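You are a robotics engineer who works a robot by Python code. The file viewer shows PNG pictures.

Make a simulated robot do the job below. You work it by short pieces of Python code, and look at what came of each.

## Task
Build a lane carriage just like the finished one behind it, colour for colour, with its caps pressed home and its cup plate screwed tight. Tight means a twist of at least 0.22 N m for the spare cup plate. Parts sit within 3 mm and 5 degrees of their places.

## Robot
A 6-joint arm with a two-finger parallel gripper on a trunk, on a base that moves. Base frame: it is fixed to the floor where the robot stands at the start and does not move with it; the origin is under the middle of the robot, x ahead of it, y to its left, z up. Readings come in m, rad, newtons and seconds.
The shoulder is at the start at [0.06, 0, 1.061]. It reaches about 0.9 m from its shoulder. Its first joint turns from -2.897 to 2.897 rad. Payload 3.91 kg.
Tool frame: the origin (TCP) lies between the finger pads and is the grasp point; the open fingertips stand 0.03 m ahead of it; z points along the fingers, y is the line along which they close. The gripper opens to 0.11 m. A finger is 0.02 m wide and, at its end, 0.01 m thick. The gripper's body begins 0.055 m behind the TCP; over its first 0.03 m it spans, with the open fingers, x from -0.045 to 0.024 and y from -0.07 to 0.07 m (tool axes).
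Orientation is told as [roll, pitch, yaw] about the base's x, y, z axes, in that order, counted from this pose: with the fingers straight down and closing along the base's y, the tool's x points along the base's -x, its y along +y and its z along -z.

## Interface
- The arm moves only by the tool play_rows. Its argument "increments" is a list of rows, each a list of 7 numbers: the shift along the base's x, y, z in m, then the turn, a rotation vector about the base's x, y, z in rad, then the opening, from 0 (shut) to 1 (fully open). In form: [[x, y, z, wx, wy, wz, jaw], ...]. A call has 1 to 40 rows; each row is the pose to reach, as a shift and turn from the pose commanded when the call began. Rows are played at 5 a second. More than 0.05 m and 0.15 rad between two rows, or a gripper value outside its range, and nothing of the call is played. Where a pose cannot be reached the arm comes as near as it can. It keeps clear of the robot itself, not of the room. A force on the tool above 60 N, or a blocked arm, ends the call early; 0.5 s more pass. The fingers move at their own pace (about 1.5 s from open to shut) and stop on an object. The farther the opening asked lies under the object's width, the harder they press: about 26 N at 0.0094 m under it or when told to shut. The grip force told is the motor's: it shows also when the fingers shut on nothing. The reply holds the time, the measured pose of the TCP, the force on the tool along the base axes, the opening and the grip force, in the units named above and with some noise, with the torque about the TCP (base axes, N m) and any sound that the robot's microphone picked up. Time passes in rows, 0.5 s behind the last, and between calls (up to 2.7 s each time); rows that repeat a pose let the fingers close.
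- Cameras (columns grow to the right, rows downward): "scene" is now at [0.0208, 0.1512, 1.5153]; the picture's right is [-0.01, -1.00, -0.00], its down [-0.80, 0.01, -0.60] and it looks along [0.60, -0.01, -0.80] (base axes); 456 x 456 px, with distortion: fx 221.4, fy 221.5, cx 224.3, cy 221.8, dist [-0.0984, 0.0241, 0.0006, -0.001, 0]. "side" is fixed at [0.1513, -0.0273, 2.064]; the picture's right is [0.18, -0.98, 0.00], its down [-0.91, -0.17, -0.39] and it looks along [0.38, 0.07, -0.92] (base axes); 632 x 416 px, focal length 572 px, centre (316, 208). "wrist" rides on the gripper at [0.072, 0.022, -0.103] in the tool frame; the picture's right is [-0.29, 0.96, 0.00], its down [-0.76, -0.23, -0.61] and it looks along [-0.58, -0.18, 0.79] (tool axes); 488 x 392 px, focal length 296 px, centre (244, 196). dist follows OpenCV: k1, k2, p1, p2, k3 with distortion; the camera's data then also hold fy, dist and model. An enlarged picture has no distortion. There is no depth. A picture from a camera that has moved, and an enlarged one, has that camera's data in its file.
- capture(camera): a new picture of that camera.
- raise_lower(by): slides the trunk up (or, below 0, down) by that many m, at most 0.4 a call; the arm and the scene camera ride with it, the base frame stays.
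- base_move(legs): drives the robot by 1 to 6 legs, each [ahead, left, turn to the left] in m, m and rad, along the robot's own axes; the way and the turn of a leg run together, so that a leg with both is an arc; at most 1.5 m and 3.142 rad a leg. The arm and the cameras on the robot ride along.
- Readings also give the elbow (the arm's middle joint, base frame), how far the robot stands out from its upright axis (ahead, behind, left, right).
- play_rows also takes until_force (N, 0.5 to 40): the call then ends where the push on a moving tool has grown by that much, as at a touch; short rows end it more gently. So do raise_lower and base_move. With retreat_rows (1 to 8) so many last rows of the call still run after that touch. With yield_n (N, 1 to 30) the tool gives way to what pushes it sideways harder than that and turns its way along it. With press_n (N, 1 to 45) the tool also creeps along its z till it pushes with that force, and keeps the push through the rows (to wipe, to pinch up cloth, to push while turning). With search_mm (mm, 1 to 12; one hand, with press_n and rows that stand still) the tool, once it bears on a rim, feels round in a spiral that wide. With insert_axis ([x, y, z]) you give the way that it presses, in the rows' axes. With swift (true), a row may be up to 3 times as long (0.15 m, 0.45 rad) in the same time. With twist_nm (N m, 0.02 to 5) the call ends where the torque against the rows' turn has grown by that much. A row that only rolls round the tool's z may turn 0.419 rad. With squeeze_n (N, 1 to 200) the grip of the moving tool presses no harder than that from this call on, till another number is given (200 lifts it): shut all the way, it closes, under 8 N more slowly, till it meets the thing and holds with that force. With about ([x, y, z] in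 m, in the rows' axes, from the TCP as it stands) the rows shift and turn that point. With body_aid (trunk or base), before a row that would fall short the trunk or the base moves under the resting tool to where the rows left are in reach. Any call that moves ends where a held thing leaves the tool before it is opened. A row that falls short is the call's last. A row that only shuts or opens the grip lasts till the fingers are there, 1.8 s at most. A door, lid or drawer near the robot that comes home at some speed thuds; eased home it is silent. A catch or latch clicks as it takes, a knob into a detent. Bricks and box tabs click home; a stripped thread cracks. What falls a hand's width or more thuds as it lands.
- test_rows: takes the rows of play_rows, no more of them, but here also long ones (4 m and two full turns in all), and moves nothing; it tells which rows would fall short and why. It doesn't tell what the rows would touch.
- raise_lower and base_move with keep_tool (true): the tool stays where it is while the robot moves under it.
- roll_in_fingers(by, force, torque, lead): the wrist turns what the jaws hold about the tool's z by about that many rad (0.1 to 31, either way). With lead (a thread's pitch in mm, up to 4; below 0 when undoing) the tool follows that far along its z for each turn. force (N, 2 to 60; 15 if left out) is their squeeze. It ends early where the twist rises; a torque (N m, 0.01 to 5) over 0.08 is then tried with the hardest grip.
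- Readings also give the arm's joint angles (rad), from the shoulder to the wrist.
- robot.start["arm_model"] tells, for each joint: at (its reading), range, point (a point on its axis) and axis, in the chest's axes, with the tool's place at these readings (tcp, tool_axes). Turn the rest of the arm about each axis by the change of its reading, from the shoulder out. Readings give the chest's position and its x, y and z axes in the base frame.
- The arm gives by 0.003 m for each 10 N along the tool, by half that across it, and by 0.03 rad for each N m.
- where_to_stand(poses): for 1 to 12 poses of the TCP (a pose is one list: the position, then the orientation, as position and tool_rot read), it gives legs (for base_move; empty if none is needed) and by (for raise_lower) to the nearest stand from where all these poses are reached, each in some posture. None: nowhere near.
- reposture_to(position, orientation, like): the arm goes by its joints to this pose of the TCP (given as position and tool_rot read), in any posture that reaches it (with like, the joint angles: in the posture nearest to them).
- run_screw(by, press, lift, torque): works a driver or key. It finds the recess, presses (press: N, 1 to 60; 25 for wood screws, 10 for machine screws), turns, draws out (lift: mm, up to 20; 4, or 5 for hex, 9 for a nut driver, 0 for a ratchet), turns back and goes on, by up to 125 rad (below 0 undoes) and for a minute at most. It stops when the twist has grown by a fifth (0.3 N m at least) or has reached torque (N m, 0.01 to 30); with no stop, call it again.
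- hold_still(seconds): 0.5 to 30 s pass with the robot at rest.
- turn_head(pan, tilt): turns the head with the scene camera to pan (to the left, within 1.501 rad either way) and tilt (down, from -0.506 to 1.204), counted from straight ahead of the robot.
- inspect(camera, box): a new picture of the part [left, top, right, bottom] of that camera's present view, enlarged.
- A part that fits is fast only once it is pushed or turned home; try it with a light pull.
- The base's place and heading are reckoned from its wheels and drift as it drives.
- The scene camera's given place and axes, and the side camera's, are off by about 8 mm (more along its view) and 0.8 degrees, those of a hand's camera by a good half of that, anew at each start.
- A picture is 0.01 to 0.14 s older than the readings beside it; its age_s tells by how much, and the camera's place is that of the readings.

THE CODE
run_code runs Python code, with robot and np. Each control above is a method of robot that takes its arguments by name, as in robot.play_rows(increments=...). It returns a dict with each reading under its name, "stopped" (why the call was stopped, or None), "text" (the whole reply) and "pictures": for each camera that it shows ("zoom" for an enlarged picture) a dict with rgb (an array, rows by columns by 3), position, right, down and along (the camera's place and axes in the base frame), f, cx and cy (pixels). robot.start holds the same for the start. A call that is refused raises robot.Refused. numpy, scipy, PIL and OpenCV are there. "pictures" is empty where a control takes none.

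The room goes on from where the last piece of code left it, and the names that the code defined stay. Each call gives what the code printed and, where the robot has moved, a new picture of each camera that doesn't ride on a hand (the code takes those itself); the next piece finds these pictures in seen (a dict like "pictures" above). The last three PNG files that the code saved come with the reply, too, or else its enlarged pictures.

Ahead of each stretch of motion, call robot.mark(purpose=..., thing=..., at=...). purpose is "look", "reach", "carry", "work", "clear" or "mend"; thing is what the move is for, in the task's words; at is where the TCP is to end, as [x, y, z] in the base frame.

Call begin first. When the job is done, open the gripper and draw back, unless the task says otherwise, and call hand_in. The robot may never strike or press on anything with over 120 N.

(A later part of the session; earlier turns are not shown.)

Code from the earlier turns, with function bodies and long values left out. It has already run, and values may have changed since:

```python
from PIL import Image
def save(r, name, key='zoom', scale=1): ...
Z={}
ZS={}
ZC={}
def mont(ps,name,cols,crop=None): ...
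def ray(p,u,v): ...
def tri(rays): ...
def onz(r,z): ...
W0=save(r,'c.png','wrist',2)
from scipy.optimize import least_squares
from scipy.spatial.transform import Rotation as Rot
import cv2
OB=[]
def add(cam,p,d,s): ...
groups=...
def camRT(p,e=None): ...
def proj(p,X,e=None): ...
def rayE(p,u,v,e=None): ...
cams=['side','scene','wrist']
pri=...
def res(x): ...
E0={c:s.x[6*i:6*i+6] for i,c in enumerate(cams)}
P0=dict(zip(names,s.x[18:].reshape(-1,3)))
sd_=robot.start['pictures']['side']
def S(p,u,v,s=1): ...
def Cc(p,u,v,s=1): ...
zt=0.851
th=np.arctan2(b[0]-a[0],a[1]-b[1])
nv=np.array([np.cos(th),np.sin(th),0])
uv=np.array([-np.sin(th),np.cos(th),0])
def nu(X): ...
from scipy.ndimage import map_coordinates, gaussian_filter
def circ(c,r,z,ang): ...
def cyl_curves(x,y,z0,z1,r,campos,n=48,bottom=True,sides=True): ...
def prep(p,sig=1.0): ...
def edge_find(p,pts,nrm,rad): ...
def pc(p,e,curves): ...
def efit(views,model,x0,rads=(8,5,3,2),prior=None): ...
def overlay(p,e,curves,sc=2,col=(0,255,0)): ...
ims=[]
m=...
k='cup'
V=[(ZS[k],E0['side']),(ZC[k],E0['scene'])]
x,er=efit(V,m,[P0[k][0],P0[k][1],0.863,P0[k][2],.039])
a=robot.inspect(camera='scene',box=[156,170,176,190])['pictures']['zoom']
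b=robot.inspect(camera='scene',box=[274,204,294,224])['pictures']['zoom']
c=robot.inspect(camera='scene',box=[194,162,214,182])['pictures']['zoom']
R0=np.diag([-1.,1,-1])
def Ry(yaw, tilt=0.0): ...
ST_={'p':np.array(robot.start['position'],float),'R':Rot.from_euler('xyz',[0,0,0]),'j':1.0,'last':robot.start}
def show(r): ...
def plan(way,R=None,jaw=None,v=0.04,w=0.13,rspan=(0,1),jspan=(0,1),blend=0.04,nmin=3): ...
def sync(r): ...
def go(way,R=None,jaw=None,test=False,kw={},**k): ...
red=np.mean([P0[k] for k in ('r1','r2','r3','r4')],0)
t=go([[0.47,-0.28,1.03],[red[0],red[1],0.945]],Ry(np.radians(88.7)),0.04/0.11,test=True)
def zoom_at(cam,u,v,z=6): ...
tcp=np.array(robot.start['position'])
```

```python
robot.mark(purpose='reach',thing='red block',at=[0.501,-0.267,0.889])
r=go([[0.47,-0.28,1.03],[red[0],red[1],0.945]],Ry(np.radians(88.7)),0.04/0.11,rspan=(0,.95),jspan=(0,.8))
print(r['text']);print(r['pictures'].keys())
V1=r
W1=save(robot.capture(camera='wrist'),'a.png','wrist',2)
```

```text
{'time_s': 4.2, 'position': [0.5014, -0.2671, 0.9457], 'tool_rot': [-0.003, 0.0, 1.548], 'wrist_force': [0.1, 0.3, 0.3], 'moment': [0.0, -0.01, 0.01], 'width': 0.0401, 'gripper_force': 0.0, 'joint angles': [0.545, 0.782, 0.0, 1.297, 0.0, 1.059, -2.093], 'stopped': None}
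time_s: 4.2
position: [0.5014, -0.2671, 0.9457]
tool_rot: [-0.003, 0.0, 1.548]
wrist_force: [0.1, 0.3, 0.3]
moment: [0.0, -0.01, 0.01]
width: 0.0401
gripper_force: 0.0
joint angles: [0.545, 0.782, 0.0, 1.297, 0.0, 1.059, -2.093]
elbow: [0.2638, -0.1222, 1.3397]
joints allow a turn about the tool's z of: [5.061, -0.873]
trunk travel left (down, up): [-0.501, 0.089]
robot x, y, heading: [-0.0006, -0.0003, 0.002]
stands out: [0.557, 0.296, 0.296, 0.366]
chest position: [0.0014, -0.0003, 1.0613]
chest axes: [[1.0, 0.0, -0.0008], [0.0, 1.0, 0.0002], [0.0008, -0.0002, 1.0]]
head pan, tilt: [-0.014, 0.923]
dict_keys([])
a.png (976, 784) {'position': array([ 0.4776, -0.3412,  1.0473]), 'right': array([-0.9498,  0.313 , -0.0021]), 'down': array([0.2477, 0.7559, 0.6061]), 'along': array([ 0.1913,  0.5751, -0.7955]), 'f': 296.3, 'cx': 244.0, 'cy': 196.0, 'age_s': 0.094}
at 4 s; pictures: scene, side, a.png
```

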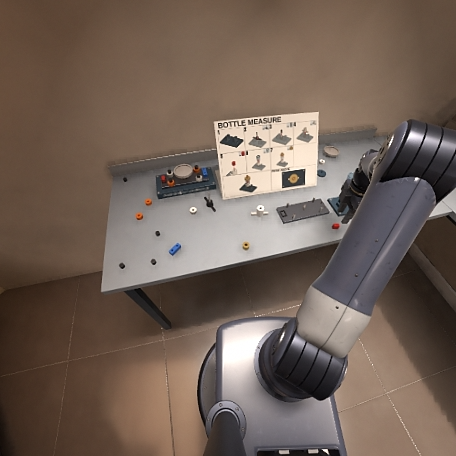

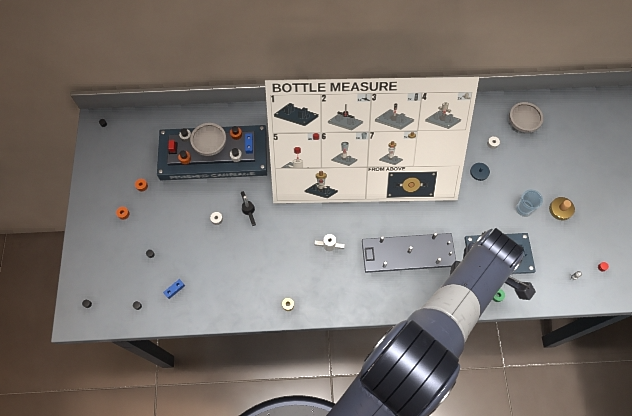

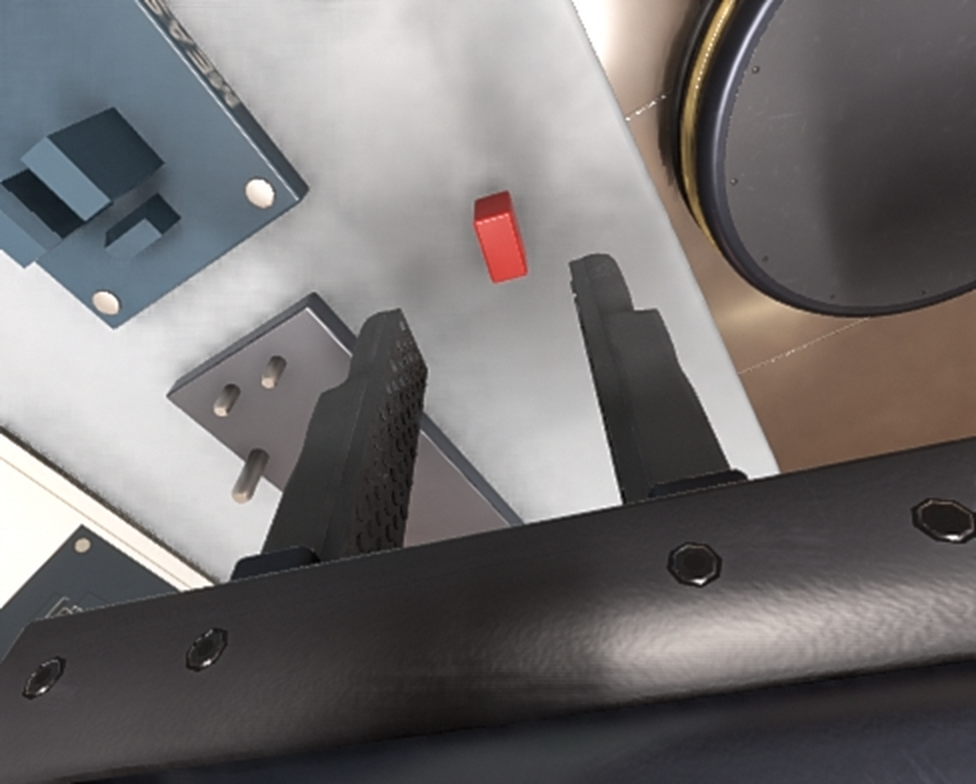

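```python
Z1={}
for k,(u,v) in dict(red=(250,118),jFL=(130,97),jBL=(53,151),sp=(124,195),BR=(122,240),fL=(203,168),fR=(290,140),pc=(150,150)).items(): Z1[k]=zoom_at('wrist',u,v)
mont(list(Z1.values()),'a.png',3)
for k,p in Z1.items():print(k,p['position'],p['along'],p['f'])
save(robot.inspect(camera='scene',box=[320,130,410,240]),'b.png',scale=2);
```

```text
red [ 0.4776 -0.3412  1.0473] [ 0.1913  0.5751 -0.7955] 1759.7
jFL [ 0.4776 -0.3412  1.0473] [ 0.1913  0.5751 -0.7955] 1759.7
jBL [ 0.4776 -0.3412  1.0473] [ 0.1913  0.5751 -0.7955] 1759.7
sp [ 0.4776 -0.3412  1.0473] [ 0.1913  0.5751 -0.7955] 1759.7
BR [ 0.4776 -0.3412  1.0473] [ 0.1913  0.5751 -0.7955] 1759.7
fL [ 0.4776 -0.3412  1.0473] [ 0.1913  0.5751 -0.7955] 1759.7
fR [ 0.4776 -0.3412  1.0473] [ 0.1913  0.5751 -0.7955] 1759.7
pc [ 0.4776 -0.3412  1.0473] [ 0.1913  0.5751 -0.7955] 1759.7
b.png (912, 912) {'position': array([0.0217, 0.1513, 1.5153]), 'right': array([-0.0147, -0.9999, -0.0002]), 'down': array([-0.798 ,  0.0119, -0.6026]), 'along': array([ 0.6025, -0.0088, -0.7981]), 'f': 847.8, 'cx': -345.3, 'cy': 381.9, 'age_s': 0.074}
at 4 s; pictures: a.png, b.png
```

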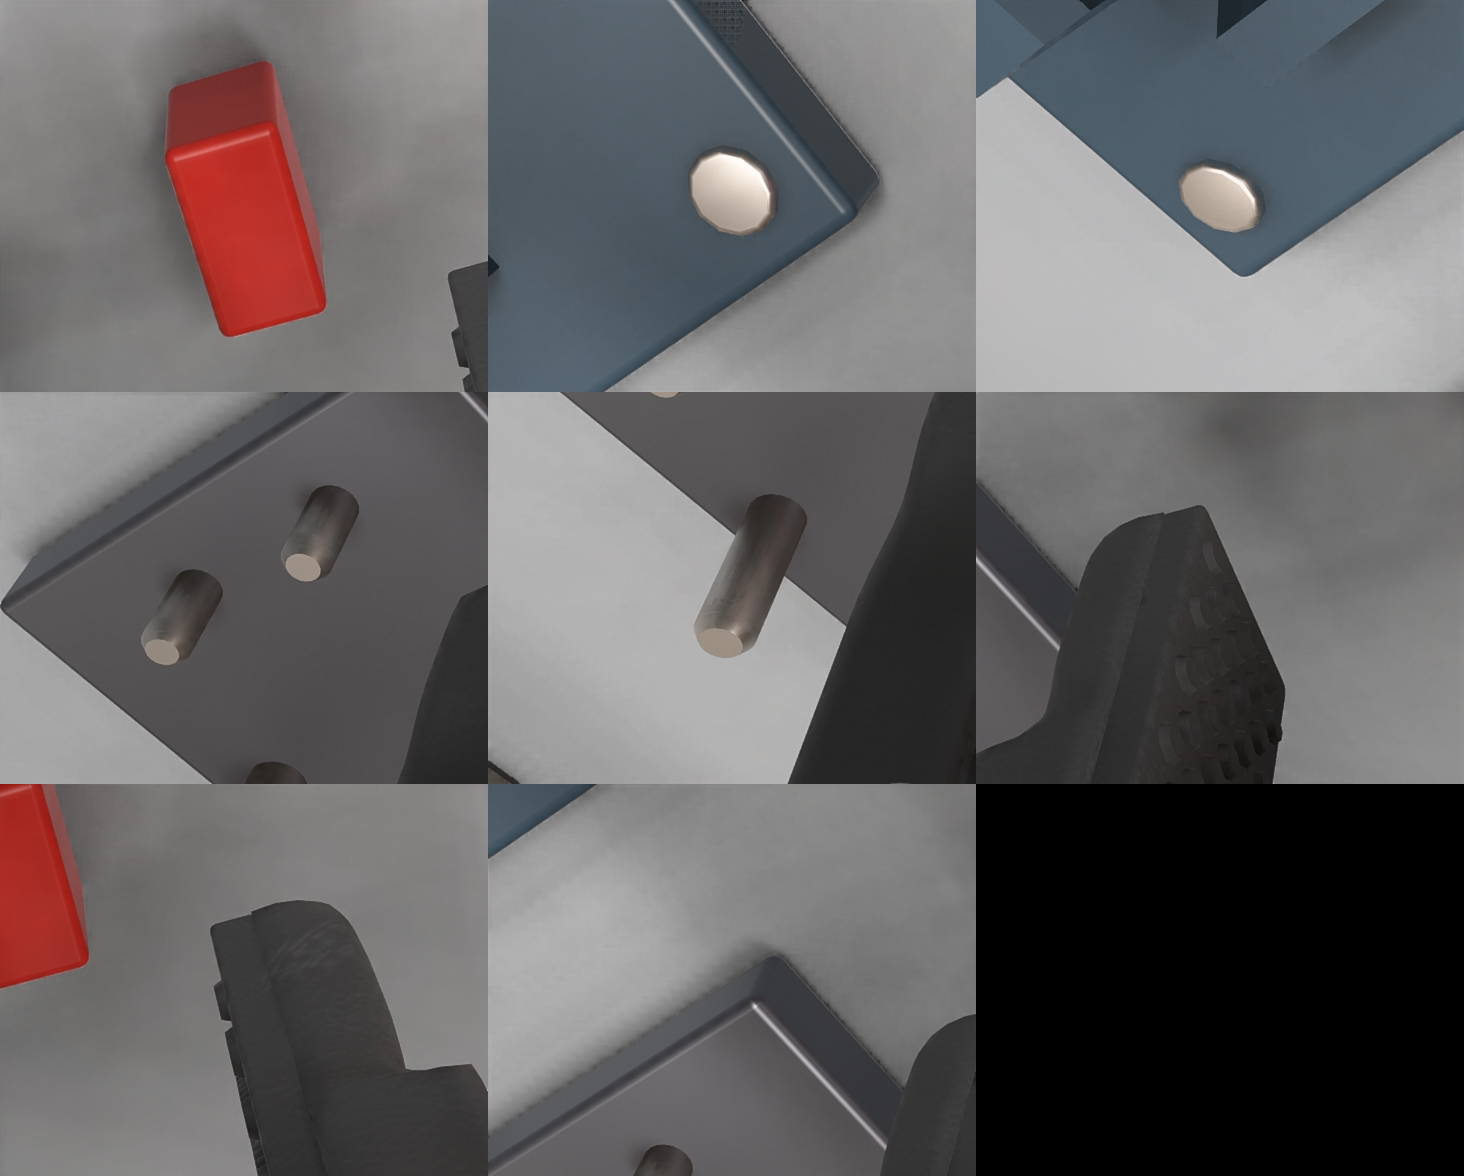

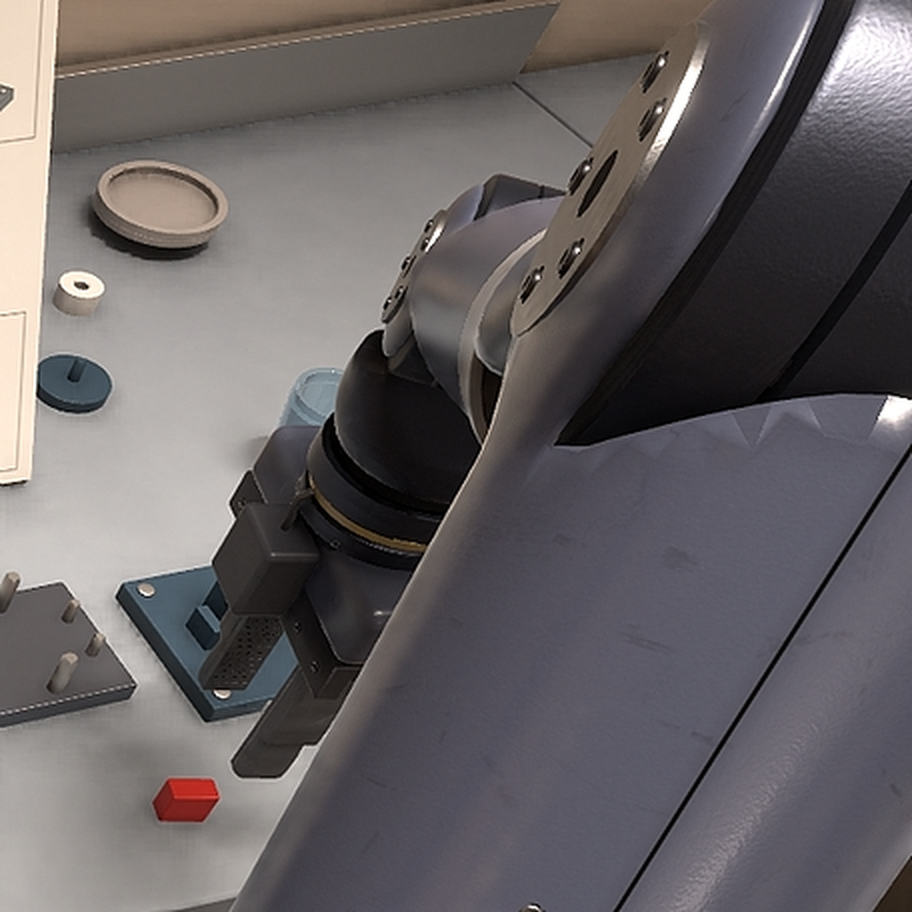

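```python
add('wrist',Z1['red'],dict(r2=(168,154),r3=(274,124),r4=(324,308),r1=(225,335)),1)
add('wrist',Z1['jFL'],dict(jFL=(731-488,193)),1)
add('wrist',Z1['jBL'],dict(jBL=(1220-976,198)),1)
add('wrist',Z1['sp'],dict(SF=(303,567.5-392),SB=(162,652-392),pBR=(2,607-392)),1)
add('wrist',Z1['BR'],dict(BR=(720-488,643-392)),1)
add('wrist',Z1['pc'],dict(pFR=(754-488,1003-784),tFR=(775-488,955-784)),1)
# nominal camera rotation in tool
def Rtool(r):return Rot.from_euler('xyz',r['tool_rot']).as_matrix()@R0
Rct=[Rtool(a).T@camRT(b)[0] for a,b in ((robot.start,W0),(V1,W1))];print(Rct[0].T,Rct[1].T,sep='\n')
Rct=Rot.from_matrix(Rct).mean().as_matrix()
FO=[(Z['fL'],1,-.1102/2,270,72),(Z['fL'],-1,-.1102/2,375,241),(Z['fR'],1,.1102/2,137,104),(Z['fR'],-1,.1102/2,150,333),
    (Z1['fL'],1,-.0401/2,1205-976,503-392),(Z1['fL'],-1,-.0401/2,1286-976,686-392),(Z1['fR'],1,.0401/2,209,925-784)]
def vkey(p):return tuple(np.round(p['position'],4))
def bundle(verbose=True):
    global E0,P0,Gc,Rtc
    names=sorted({o[2] for o in OB});vk=sorted({vkey(o[1]) for o in OB if o[0]=='wrist'})
    X0=np.array([P0[n] for n in names])
    sig={n:(0.00025 if n[0] in 'rpt' else 0.00008) for n in names}
    nv_=len(vk)
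    pre=[(camRT(o[1]),vk.index(vkey(o[1])) if o[0]=='wrist' else -1,names.index(o[2]),cams.index(o[0])) for o in OB]
    Rr=np.array([a[0][0] for a in pre]);tt=np.array([a[0][1] for a in pre]);vi=np.array([a[1] for a in pre]);ni=np.array([a[2] for a in pre]);ci=np.array([a[3] for a in pre])
    f=np.array([o[1]['f'] for o in OB]);uvn=np.array([[(o[3]-o[1]['cx']),(o[4]-o[1]['cy'])] for o in OB])/f[:,None]
    sg=np.hypot(1/f,np.array([sig[o[2]] for o in OB])/np.linalg.norm(X0[ni]-tt,axis=1))
    gi=[[names.index(n) for n in g] for g in groups]
    def res(x):
        E=x[:18].reshape(3,6);G=x[18:21];a=x[21];D=np.vstack([x[22:22+6*nv_].reshape(-1,6),np.zeros(6)]);P=x[22+6*nv_:].reshape(-1,3)
        e=E[ci]+D[vi]
        c=np.einsum('ni,nij->nj',P[ni]-tt,Rr)-e[:,:3];c=Rot.from_rotvec(e[:,3:]).inv().apply(c)
        r=[((c[:,:2]/c[:,2:]-uvn)/sg[:,None]).ravel()]
        r+=[E[i]/pri[c_] for i,c_ in enumerate(cams)]
        r.append((D[:-1]/[.0005,.0005,.0005,.001,.001,.001]).ravel())
        for g in gi:r.append((P[g,2]-P[g,2].mean())/.0002)
        Rt=(Rct@Rot.from_rotvec(E[2,3:]).as_matrix()).T
        for p,sx,y,u,v in FO:
            c=G+Rt@np.array([sx*a,y,0]);r.append((np.array([p['cx'],p['cy']])+p['f']*c[:2]/c[2]-[u,v])/2)
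        r.append([(a-.01)/.001])
        return np.concatenate(r)
    G0=Rct.T@(np.array([0,0,.03])-[.072,.022,-.103])
    s=least_squares(res,np.r_[np.concatenate([E0[c] for c in cams]),G0,.01,np.zeros(6*nv_),X0.ravel()],x_scale=.001)
    E0={c:s.x[6*i:6*i+6] for i,c in enumerate(cams)};P0=dict(zip(names,s.x[22+6*nv_:].reshape(-1,3)));Gc=s.x[18:21]
    Rtc=(Rct@Rot.from_rotvec(E0['wrist'][3:]).as_matrix()).T
    sd=np.sqrt(np.diag(np.linalg.inv(s.jac.T@s.jac)))
    print('rms',np.sqrt(np.mean(s.fun**2)),'max',np.abs(s.fun).max(),'\nEw',E0['wrist'],sd[12:18],'\nG',Gc,sd[18:21],G0,'a',s.x[21])
    print('tip in nominal tool',Rct@(E0['wrist'][:3])+Rtc.T@Gc+[.072,.022,-.103]);print(s.x[22:22+6*nv_].reshape(-1,6));print(s.fun[-15:])
bundle()
def tip(p):
    R,t=camRT(p,E0['wrist']);return t+R@Gc
print('tip',tip(W1),V1['position'],tip(W0),robot.start['position'])
for k in ['r1','r2','r3','r4','ST','pFR','o1']:print(k,P0[k])
print(np.mean([P0[k] for k in ('r1','r2','r3','r4')],0))
```

```text
[[-0.2899  0.9571  0.0017]
 [-0.7596 -0.229  -0.6088]
 [-0.5822 -0.1777  0.7934]]
[[-0.2912  0.9567 -0.0007]
 [-0.7613 -0.2322 -0.6054]
 [-0.5793 -0.1757  0.796 ]]
rms 0.47114587591644336 max 3.053236742038081 
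Ew [-0.0024 -0.0008  0.0013  0.0003 -0.0004 -0.0039] [0.0015 0.0022 0.0025 0.003  0.0029 0.0014] 
G [ 0.0014 -0.0177  0.1443] [0.0001 0.0001 0.0002] [-0.0001 -0.0209  0.1514] a 0.00960273608695866
tip in nominal tool [ 0.0019 -0.0005  0.0239]
[[-0.     -0.     -0.0001  0.     -0.      0.0001]
 [-0.      0.      0.0001  0.0001 -0.      0.0002]]
[-1.1989 -0.4379 -0.8299  0.887   0.2163  0.6555  0.5342 -1.6008  2.0286 -1.1195  2.472   0.4864 -3.0532  1.14   -0.3973]
tip [ 0.5019 -0.2719  0.9203] [0.5014, -0.2671, 0.9457] [ 0.2724 -0.3499  1.095 ] [0.2732, -0.346, 1.1191]
r1 [ 0.5063 -0.258   0.8727]
r2 [ 0.5057 -0.2793  0.8728]
r3 [ 0.4945 -0.279   0.8728]
r4 [ 0.4951 -0.2577  0.8726]
ST [ 0.5826 -0.1597  0.8925]
pFR [ 0.5716 -0.2654  0.8652]
o1 [0.6321 0.4663 0.8671]
[ 0.5004 -0.2685  0.8727]
at 4 s; pictures: none, as the robot has not moved
```

```python
def grip(j=0.,n=1,**kw):
    r=robot.play_rows(increments=[[0,0,0,0,0,0,j]]*n,**kw);ST_['j']=j;ST_['last']=r;show(r);return r
red=np.mean([P0[k] for k in ('r1','r2','r3','r4')],0)
tg=ST_['p']+(red-[0,0,.0115])-tip(W1)
robot.mark(purpose='reach',thing='red block',at=tg.tolist())
go([tg*[1,1,0]+[0,0,tg[2]+.025],tg],Ry(np.radians(88.4)),0.026/0.11,v=.02,blend=.01)
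V2=grip()
W2=save(robot.capture(camera='wrist'),'a.png','wrist',2);print(tip(W2),ST_['p'])
def zoom_X(W,X,z=6):
    u,v=proj(W,X,E0['wrist']);return zoom_at('wrist',u,v,z)
Z2=zoom_X(W2,red-[0,0,.006],4);Image.fromarray(overlay(Z2,E0['wrist'],[np.array([P0[k] for k in ('r1','r2','r3','r4')])],3)).save('b.png')
```

```text
{'time_s': 5.8, 'position': [0.498, -0.2639, 0.8872], 'tool_rot': [0.003, -0.001, 1.541], 'wrist_force': [0.3, -0.2, -0.3], 'moment': [0.0, 0.03, -0.01], 'width': 0.0259, 'gripper_force': 0.1, 'joint angles': [0.541, 0.874, 0.0, 1.337, -0.002, 0.932, -2.08], 'stopped': None}
{'time_s': 6.3, 'position': [0.4977, -0.2641, 0.8874], 'tool_rot': [0.005, -0.001, 1.541], 'wrist_force': [0.0, 0.2, 0.6], 'moment': [0.01, 0.02, 0.0], 'width': 0.0111, 'gripper_force': 26.0, 'joint angles': [0.543, 0.874, 0.0, 1.337, -0.002, 0.934, -2.08], 'stopped': None}
a.png (976, 784) {'position': array([ 0.4752, -0.3372,  0.9902]), 'right': array([-0.9474,  0.3202,  0.005 ]), 'down': array([0.2573, 0.752 , 0.6069]), 'along': array([ 0.1906,  0.5762, -0.7947]), 'f': 296.3, 'cx': 244.0, 'cy': 196.0, 'age_s': 0.074}
[ 0.4993 -0.2676  0.8632] [ 0.4993 -0.2635  0.886 ]
at 6 s; pictures: scene, side, a.png, b.png
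```

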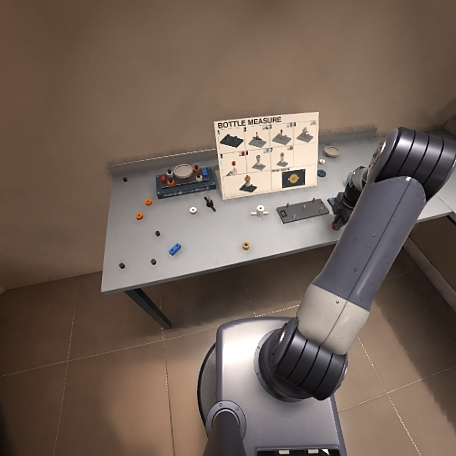

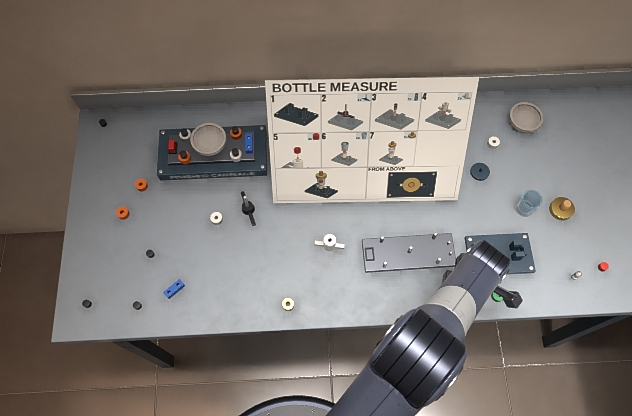

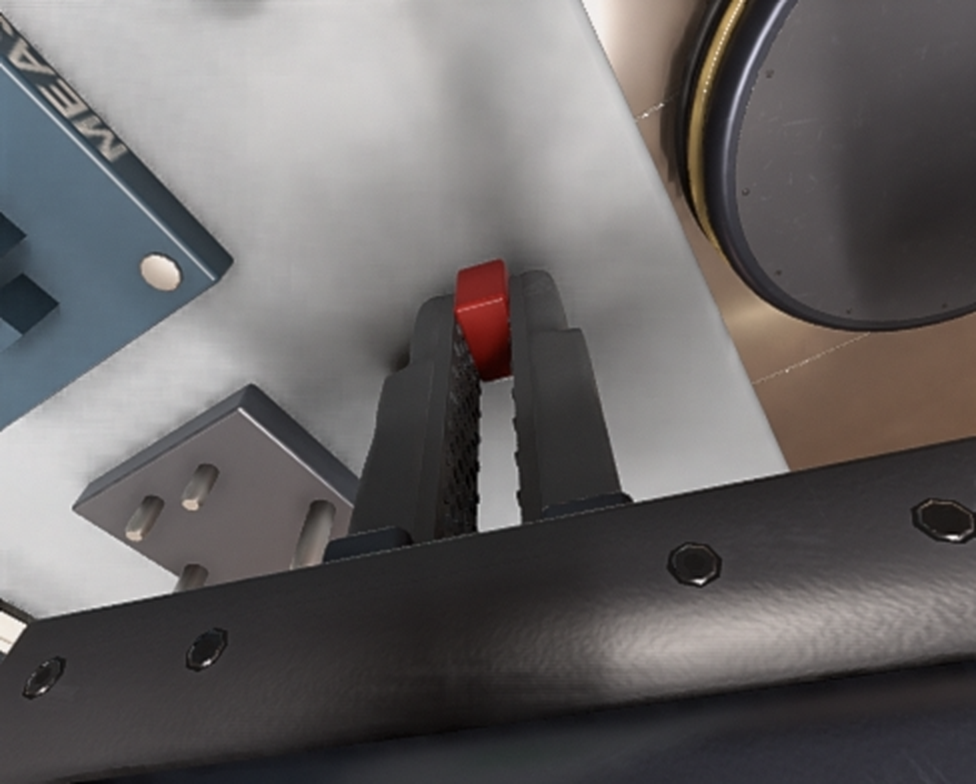

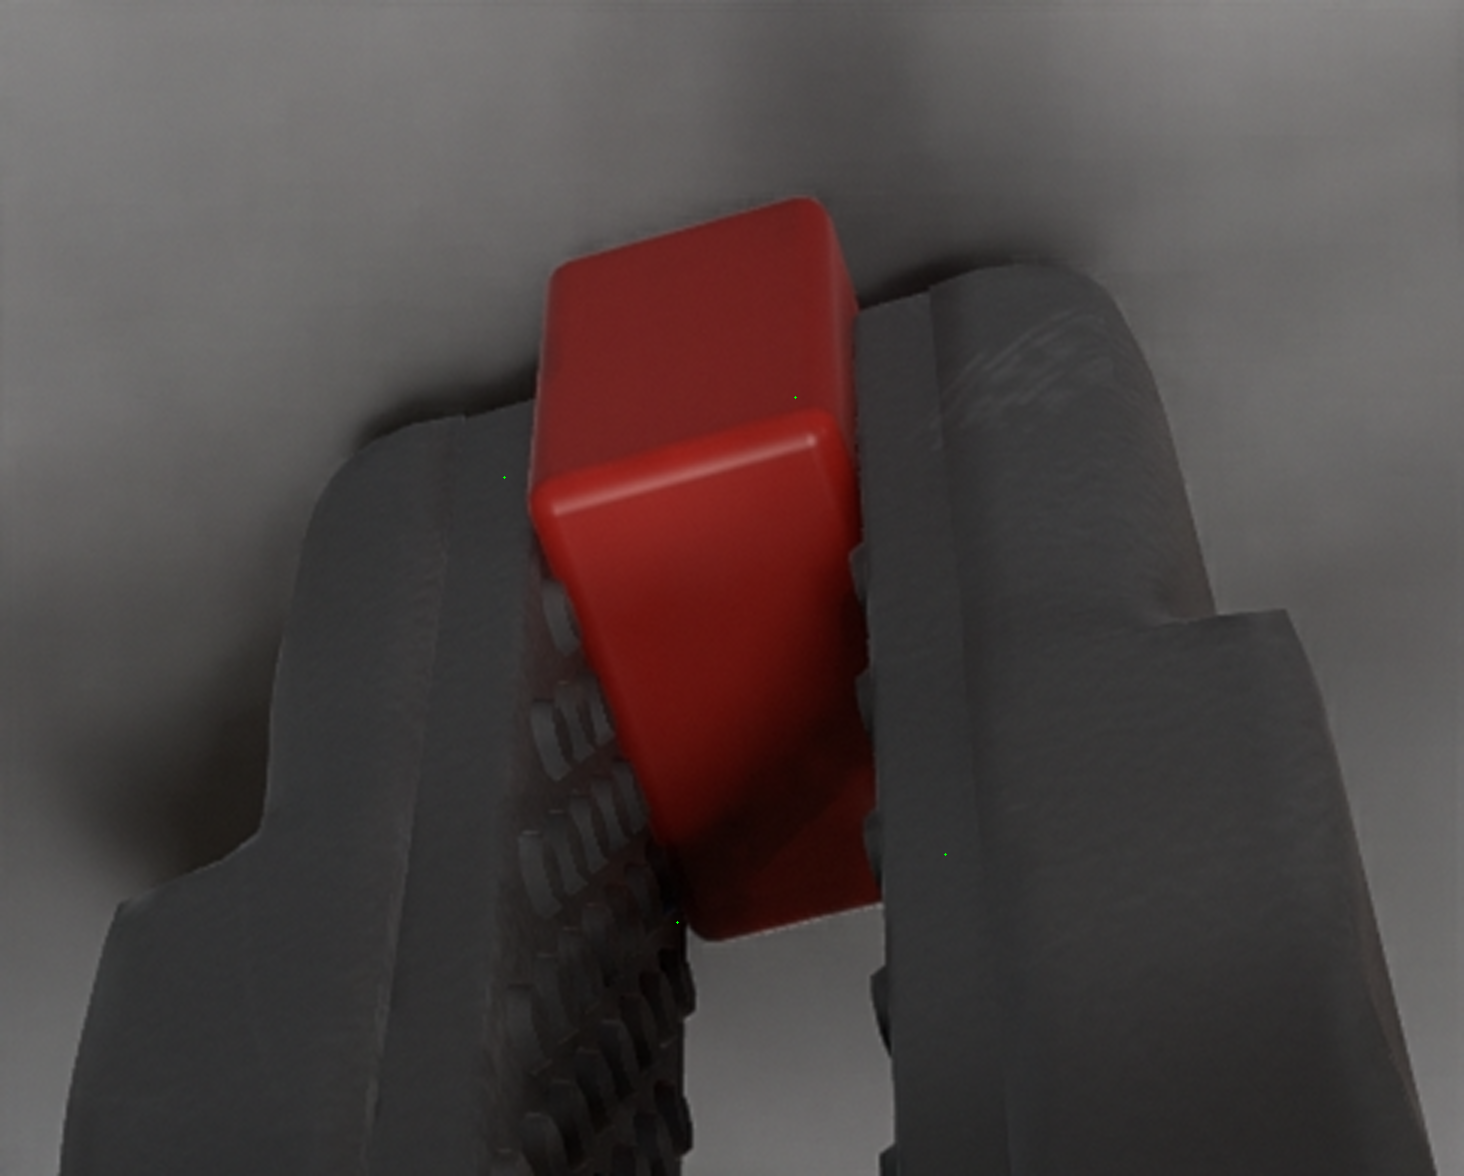

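```python
RT_={'BL':.0027,'BR':.0027,'FL':.0027,'FR':.0027,'SB':.0019,'SF':.0019,'ST':.003,'jFL':.004,'jBL':.004,'jFR':.004}
def find_top(W,k,X=None,rads=(14,8,4,2)):
    X=P0[k] if X is None else X
    p=zoom_X(W,X);e=E0['wrist']
    m=lambda x,cp:[circ(x[:2],x[2],X[2],np.linspace(0,2*np.pi,40))]
    # coarse grid for the best ring
    g=prep(p);gy,gx=np.gradient(g,axis=(0,1));q,n=pc(p,e,m([X[0],X[1],RT_[k]],None));best=(-1e9,)
    d=np.arange(-45,46,1.5);DX,DY=np.meshgrid(d,d);xy=q[None,None]+np.stack([DX,DY],-1)[:,:,None,:]-.5
    sc=sum((map_coordinates(gx[...,c],[xy[...,1],xy[...,0]],order=1)*n[:,0]+map_coordinates(gy[...,c],[xy[...,1],xy[...,0]],order=1)*n[:,1]) for c in range(3))
    sc=np.sqrt(np.abs(sc)).mean(-1);i=np.unravel_index(sc.argmax(),sc.shape)
    c=proj(p,X,e)+[DX[i],DY[i]];X1=onz(rayE(p,*c,e),X[2])
    x,er=efit([(p,e)],m,[X1[0],X1[1],RT_[k]],rads=(4,3,2))
    Xf=np.array([x[0],x[1],X[2]]);u,v=proj(p,Xf,e)
    print(k,'d',(Xf-X)[:2]*1e3,'r',round(x[2]*1e3,2),'err',round(er,2))
    return dict(p=p,k=k,X=Xf,uv=(u,v),im=overlay(p,e,m(x,None),1))
def sheet(ims,name,cols=3):
    ims=list(ims)
    while len(ims)%cols: ims.append(ims[0]*0)
    Image.fromarray(np.vstack([np.hstack(ims[i:i+cols]) for i in range(0,len(ims),cols)])).save(name)
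F2=[find_top(W2,k) for k in ('jFL','SF','SB')]
sheet([f['im'] for f in F2],'a.png')
def seg(a,b,n=8,m=.15):return np.array(a)+(np.array(b)-np.array(a))*np.linspace(m,1-m,n)[:,None]
def rect(x,y,z,yaw,a,b):
    c,s=np.cos(yaw),np.sin(yaw);return [np.array([x+c*i*a-s*j*b,y+s*i*a+c*j*b,z]) for i,j in ((-1,-1),(-1,1),(1,1),(1,-1))]
def redm(x,cp):
    T=rect(x[0],x[1],x[2],x[3],.0107,.0058);B=rect(x[0],x[1],x[2]-.0194,x[3],.0107,.0058)
    return [seg(B[0],B[1]),seg(B[0],T[0]),seg(T[3],T[2])[:4],seg(T[0],T[3])[:3],seg(T[0],T[1])]
xr,er=efit([(Z2,E0['wrist'])],redm,[red[0]-.001,red[1]+.001,red[2],1.541],rads=(10,5,3),prior=[1,1,.001,.01]);print(xr,er,xr[:3]-tip(W2))
Image.fromarray(overlay(Z2,E0['wrist'],redm(xr,0),2)).save('b.png')
def sockm(x,cp):
    o=rect(x[0],x[1],x[2],x[3],x[4],x[5]);i=rect(x[0],x[1],x[2],x[3],x[6],x[7])
    return [seg(o[k],o[(k+1)%4]) for k in range(4)]+[seg(i[k],i[(k+1)%4]) for k in range(4)]
cs=[tri([S(Z['base'],*a,2),Cc(Z['sock'],*b)])[0] for a,b in (((96,366),(625-456,178)),((198,359),(686-456,170)),((214,509),(727-456,249)),((111,515),(663-456,258)))]
print(cs,np.mean(cs,0))
```

```text
jFL d [0.4837 0.9729] r 4.03 err 0.45
SF d [0.7439 1.4259] r 2.05 err 0.01
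SB d [0.8891 1.4895] r 2.05 err 0.04
[ 0.4997 -0.2674  0.873   1.5413] 0.20707774228245135 [0.0005 0.0003 0.0097]
[array([ 0.5708, -0.0627,  0.8745]), array([ 0.5768, -0.0812,  0.8708]), array([ 0.5492, -0.0882,  0.8696]), array([ 0.5439, -0.0695,  0.8722])] [ 0.5602 -0.0754  0.8718]
at 6 s; pictures: a.png, b.png
```

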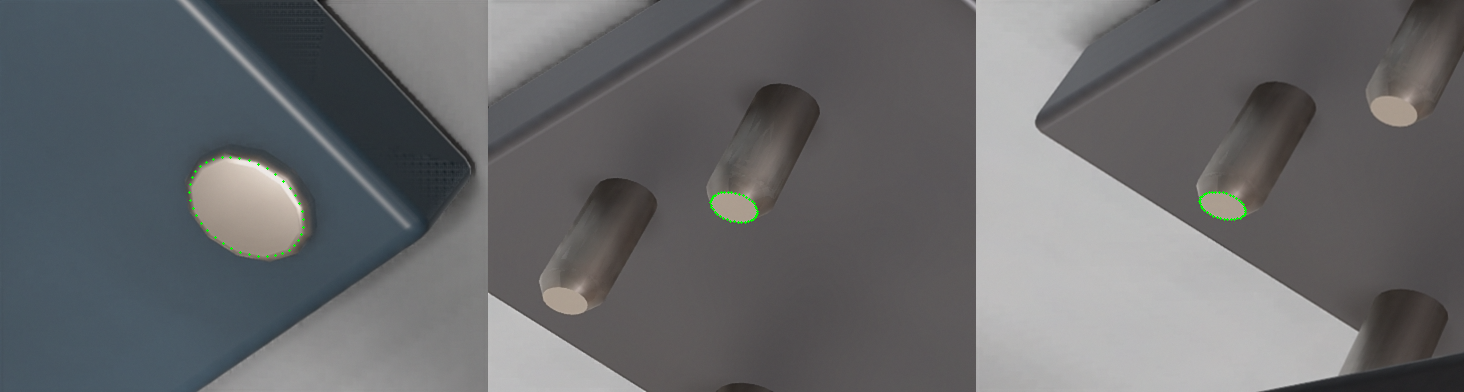

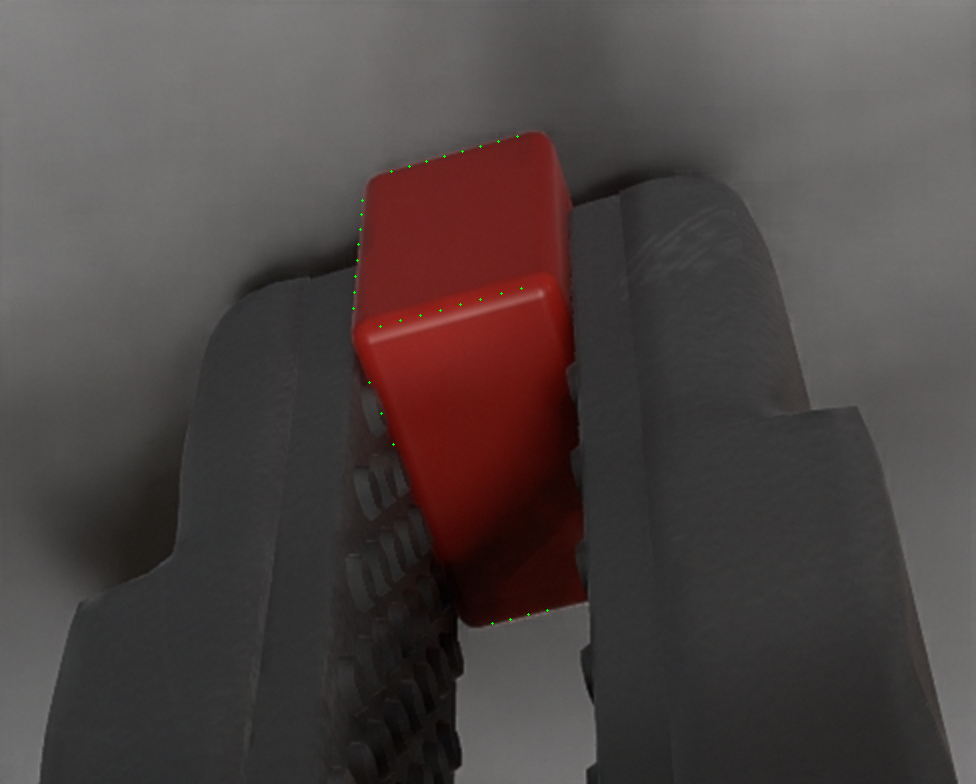

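```python
def addF(F):
    for f in F: OB.append(('wrist',f['p'],f['k'],*f['uv']))
def to_cam(p,X):
    R,t=camRT(p,E0['wrist']);return (np.asarray(X)-t)@R
def from_cam(p,c):
    R,t=camRT(p,E0['wrist']);return t+R@c
held=to_cam(W2,xr[:3]-[0,0,.0197])
addF(F2);bundle()
pyaw=np.arctan2(*( (P0['BR']+P0['FR']-P0['BL']-P0['FL'])[:2]*[1,-1]));print(np.degrees(pyaw))
sock=np.mean([onz(S(Z['base'],*a,2),P0['pFL'][2]+.006) for a in ((96,366),(198,359),(214,509),(111,515))],0);print(sock,P0['ST'],np.linalg.norm((sock-P0['ST'])[:2]))
off=np.array(V2['position'])-from_cam(W2,held);print(off)
tg=sock+[0,0,.014]+off
robot.mark(purpose='carry',thing='red block',at=(tg-[0,0,.02]).tolist())
p=ST_['p']
V3=go([[p[0],p[1],0.965],[tg[0],tg[1],0.965],tg],Ry(pyaw),rspan=(.1,.85),blend=.035)
W3=save(robot.capture(camera='wrist'),'a.png','wrist',2)
Z3=zoom_X(W3,sock,4);Image.fromarray(overlay(Z3,E0['wrist'],[],3)).save('b.png')
print(from_cam(W3,held),ST_['p'])
```

```text
rms 0.4681045377142209 max 3.0503482278915754 
Ew [-0.0022 -0.0007  0.0009 -0.0004 -0.0002 -0.0038] [0.0014 0.0021 0.0025 0.0028 0.0028 0.0014] 
G [ 0.0014 -0.0177  0.1443] [0.0001 0.0001 0.0002] [-0.0001 -0.0209  0.1514] a 0.009606131740517177
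tip in nominal tool [ 0.0019 -0.0003  0.0236]
[[-0.     -0.0001 -0.      0.0001  0.      0.0001]
 [-0.0001 -0.0004  0.      0.0003 -0.0001  0.0002]
 [ 0.0001  0.0004  0.     -0.0003  0.0001 -0.    ]]
[-1.2194 -0.4364 -0.8124  0.8741  0.2308  0.6607  0.5199 -1.5956  2.0188 -1.117   2.4824  0.4782 -3.0503  1.1437 -0.3939]
14.505813651051534
[ 0.5598 -0.0756  0.8723] [ 0.5821 -0.1597  0.8936] 0.08698897509232034
[-0.0017  0.0033  0.0337]
{'time_s': 9.8, 'position': [0.5582, -0.0727, 0.9207], 'tool_rot': [0.007, -0.002, 0.252], 'wrist_force': [0.8, -0.1, -1.3], 'moment': [-0.03, 0.01, 0.04], 'width': 0.011, 'gripper_force': 26.0, 'joint angles': [0.148, 0.798, 0.0, 1.36, 0.007, 0.984, -0.403], 'stopped': None}
a.png (976, 784) {'position': array([ 0.4829, -0.072 ,  1.0231]), 'right': array([0.0433, 0.9991, 0.0049]), 'down': array([ 0.7941, -0.0375,  0.6066]), 'along': array([ 0.6062, -0.0224, -0.795 ]), 'f': 296.3, 'cx': 244.0, 'cy': 196.0, 'age_s': 0.078}
[ 0.5566 -0.0758  0.8865] [ 0.5581 -0.0723  0.92  ]
at 10 s; pictures: scene, side, a.png, b.png
```

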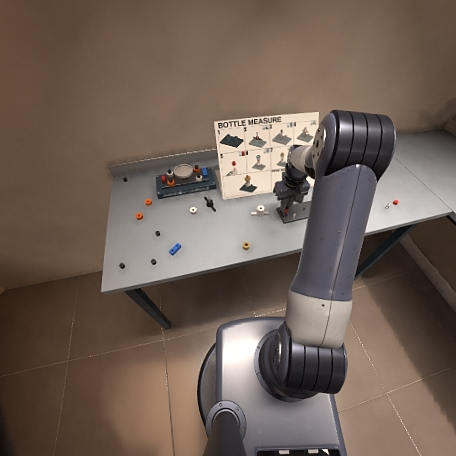

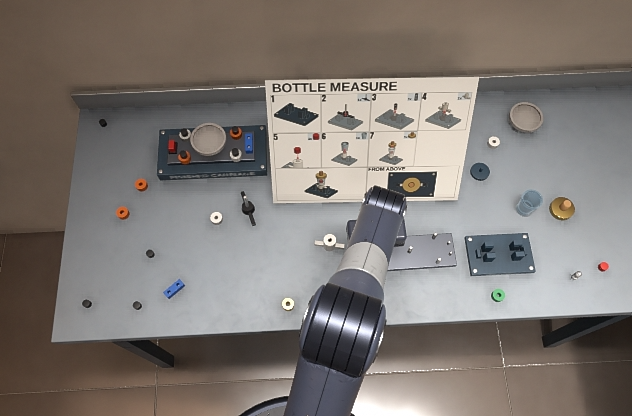

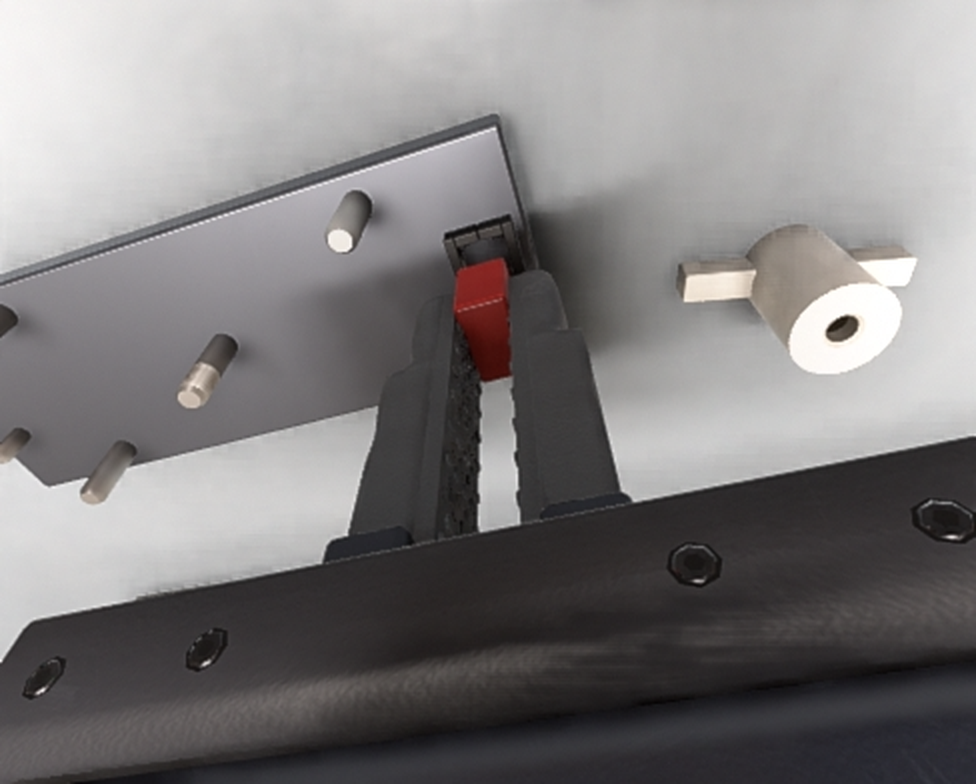

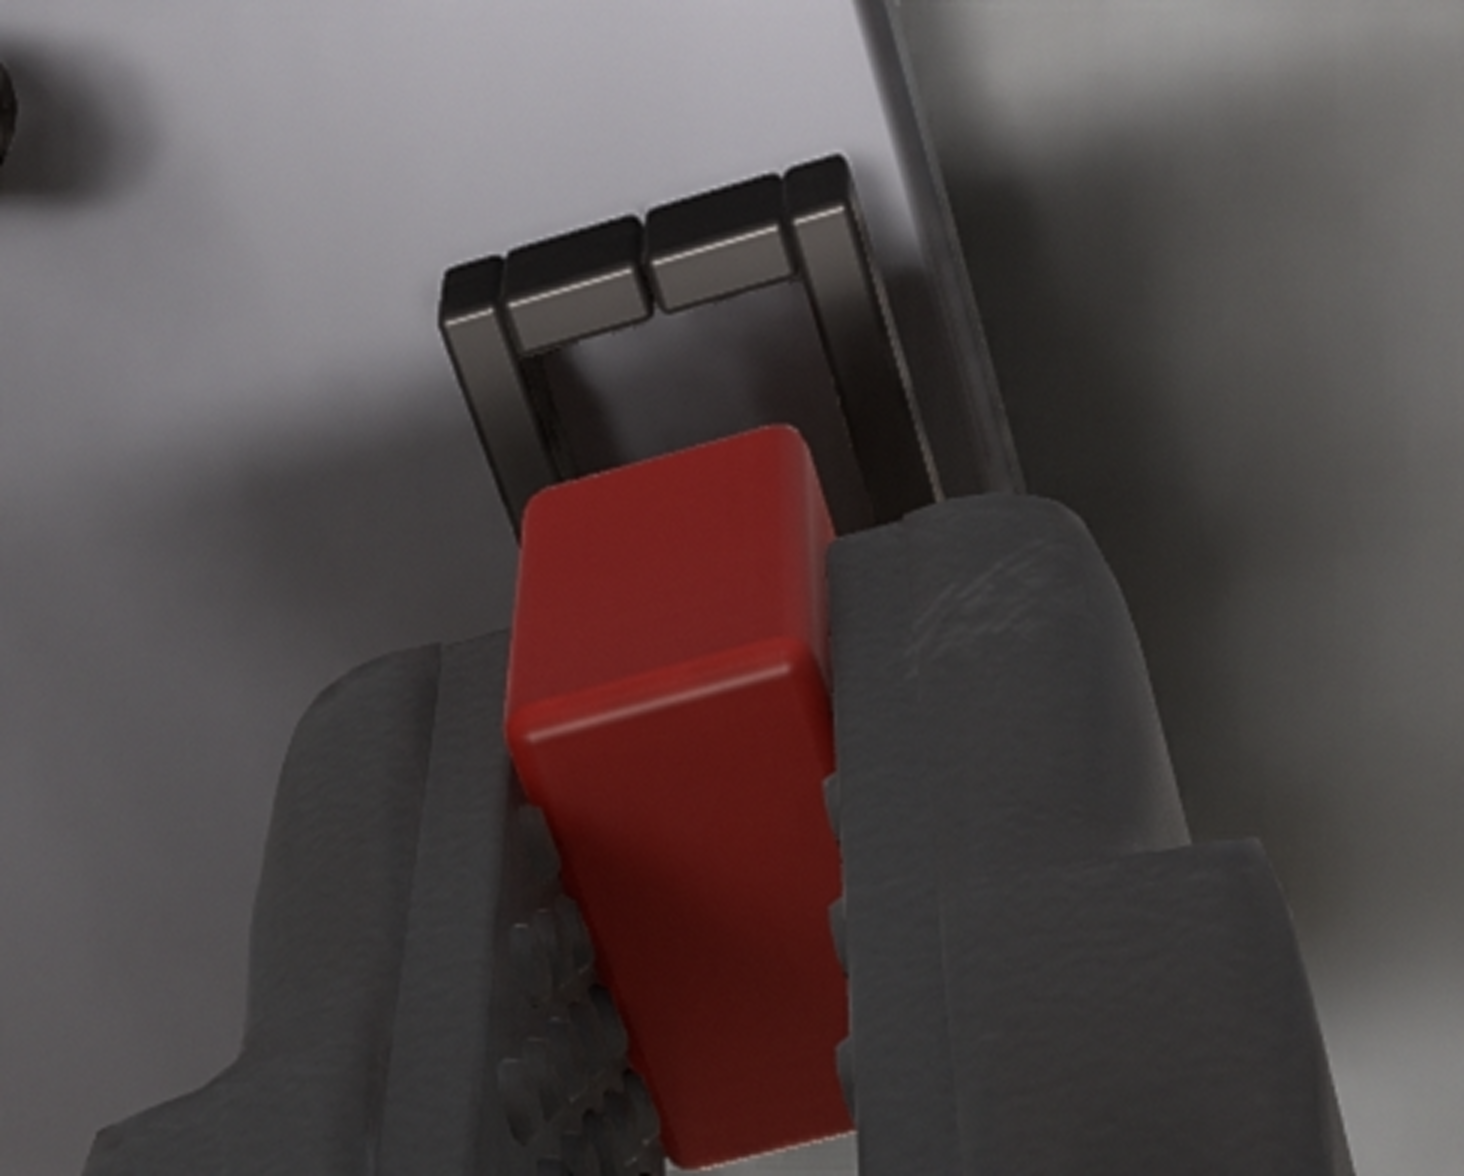

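```python
RT_.update(SB=.00205,SF=.00205)
F3=[find_top(W3,k) for k in ('FL','ST','BR')]
sheet([f['im'] for f in F3],'a.png')
addF(F3);bundle()
for k in ['FL','BL','FR','BR','ST','SB','SF','pFL']:print(k,P0[k])
zs=P0['pFL'][2]+.0055
e=E0['wrist']
for px in [(443,324),(851,204),(522,358),(800,277),(516,535),(941,497),(556,480),(845,420)]:
    X=onz(rayE(Z3,px[0]/3,px[1]/3,e),zs);d=X-from_cam(W3,held);print(px,Rot.from_euler('z',-pyaw).apply(d)*1e3)
for px in [(446,268),(845,153)]:
    X=onz(rayE(Z3,px[0]/3,px[1]/3,e),P0['pFL'][2]+.0003);d=X-from_cam(W3,held);print(px,Rot.from_euler('z',-pyaw).apply(d)*1e3)
for f in F3:
    X=onz(rayE(f['p'],*f['uv'],e),P0[f['k']][2]);print(f['k'],Rot.from_euler('z',-pyaw).apply(X-from_cam(W3,held))*1e3)
for a in ((96,366),(198,359),(214,509),(111,515),(113,378),(185,372),(198,496),(126,501)):print(Rot.from_euler('z',-pyaw).apply(onz(S(Z['base'],*a,2),zs)-P0['ST'])*1e3)
for k in ['FL','BL','FR','BR','SB','SF','pFL','pFR','pBL','pBR']:print(k,Rot.from_euler('z',-pyaw).apply(P0[k]-P0['ST'])*1e3)
```

```text
FL d [-2.2584  0.138 ] r 2.8 err 0.02
ST d [-2.1756 -0.2177] r 3.0 err 0.23
BR d [-2.7515  0.415 ] r 2.8 err 0.12
rms 0.4702450484996549 max 2.919094827894426 
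Ew [-0.0013  0.0004  0.0015  0.0022  0.0002 -0.0047] [0.0008 0.0019 0.0024 0.0022 0.0021 0.0012] 
G [ 0.0014 -0.0177  0.1443] [0.0001 0.0001 0.0002] [-0.0001 -0.0209  0.1514] a 0.009597571929975828
tip in nominal tool [0.0008 0.0004 0.0235]
[[-0.     -0.0003 -0.0001  0.0004  0.0001 -0.0001]
 [-0.0001 -0.0005 -0.      0.0003 -0.0001  0.0002]
 [ 0.0001  0.0004  0.0002 -0.0002  0.0001  0.    ]
 [-0.0001  0.0004 -0.0001 -0.0003 -0.0001 -0.0003]]
[-1.2311 -0.6694 -1.0176  0.7893  0.244   0.8679  0.5035 -1.3895  2.1287 -1.254   2.4257  0.4547 -2.9191  1.1629 -0.4024]
FL [ 0.5389 -0.11    0.8902]
BL [ 0.5941 -0.0955  0.8902]
FR [ 0.568  -0.2222  0.8901]
BR [ 0.6231 -0.2079  0.8902]
ST [ 0.5809 -0.1588  0.8944]
SB [ 0.6146 -0.241   0.8794]
SF [ 0.5914 -0.247   0.8794]
pFL [ 0.5205 -0.0724  0.8664]
(443, 324) [-12.9835  -9.4055 -14.6776]
(851, 204) [-13.0395   9.4398 -14.6776]
(522, 358) [-10.4449  -6.5515 -14.6776]
(800, 277) [-10.4861   6.403  -14.6776]
(516, 535) [ -2.297   -9.5836 -14.6776]
(941, 497) [  1.5459   9.7165 -14.6776]
(556, 480) [ -4.3801  -6.949  -14.6776]
(845, 420) [ -3.3873   6.5034 -14.6776]
(446, 268) [-13.4837  -9.3995 -19.8776]
(845, 153) [-13.3859   9.4418 -19.8776]
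FL [-27.2288 -29.0019   3.5979]
ST [  1.0788 -86.614    7.8066]
BR [  29.5806 -144.4835    3.6525]
[ 14.2136  95.906  -22.4843]
[ 14.265   77.0846 -22.4843]
[-14.5352  77.3188 -22.4843]
[-14.371   96.1346 -22.4843]
[ 11.6924  93.0357 -22.4843]
[ 11.9311  79.7381 -22.4843]
[-11.8752  79.9535 -22.4843]
[-11.9136  93.1333 -22.4843]
FL [-28.3939  57.7382  -4.2088]
BL [28.6952 57.983  -4.2068]
FR [-28.3032 -58.1301  -4.2462]
BR [ 28.6471 -58.0783  -4.1541]
SB [ 12.1301 -88.0193 -14.9847]
SF [-11.8615 -88.0486 -15.0021]
pFL [-36.7481  98.7482 -27.9843]
pFR [-36.668  -99.2974 -27.9547]
pBL [ 36.3532  98.8481 -27.9848]
pBR [ 36.249  -99.531  -28.0073]
at 10 s; pictures: a.png
```

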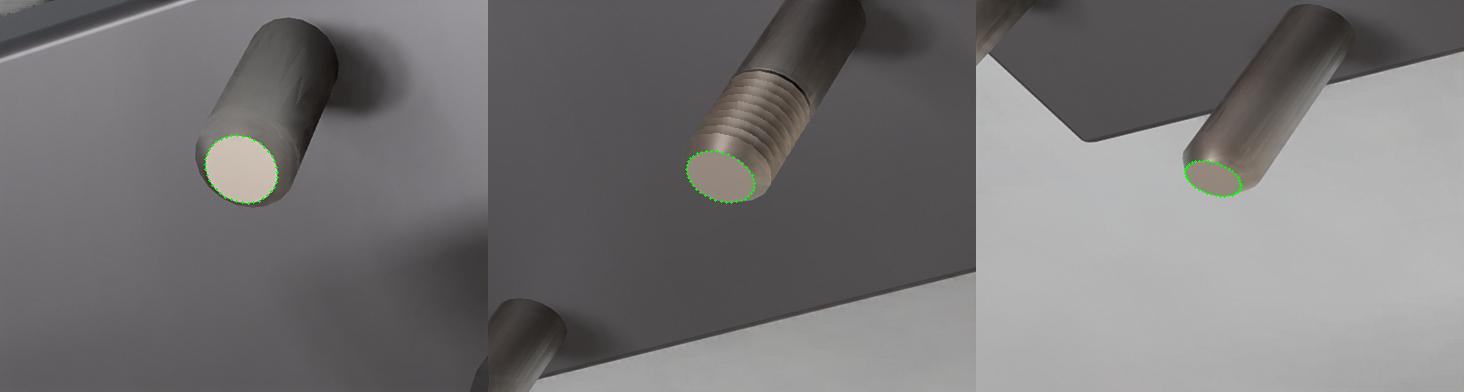

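```python
RT_.update(FL=.0028,BL=.0028,FR=.0028,BR=.0028)
Rp=Rot.from_euler('z',pyaw)
tg=ST_['p']+Rp.apply([.00125,0,-.0125])
V4=go([tg],v=.008)
W4=robot.capture(camera='wrist')['pictures']['wrist']
F4=[find_top(W4,k) for k in ('FL','ST')]
for f in F4: print(f['k'],Rp.inv().apply(f['X']-from_cam(W4,held))*1e3)
Z4=zoom_X(W4,sock,4);Image.fromarray(overlay(Z4,E0['wrist'],[],2)).save('b.png');print(ST_['p'])
```

```text
{'time_s': 10.7, 'position': [0.56, -0.0712, 0.9086], 'tool_rot': [0.007, 0.0, 0.253], 'wrist_force': [0.4, 0.3, 0.4], 'moment': [0.01, 0.01, -0.03], 'width': 0.011, 'gripper_force': 26.3, 'joint angles': [0.147, 0.82, 0.0, 1.361, 0.007, 0.96, -0.403], 'stopped': None}
FL d [ 1.2754 -0.195 ] r 2.84 err 0.01
ST d [ 1.8822 -0.6636] r 3.02 err 0.19
FL [-27.6427 -29.8876  14.5093]
ST [  1.2213 -88.2314  18.718 ]
[ 0.5593 -0.072   0.9075]
at 11 s; pictures: scene, side, b.png
```

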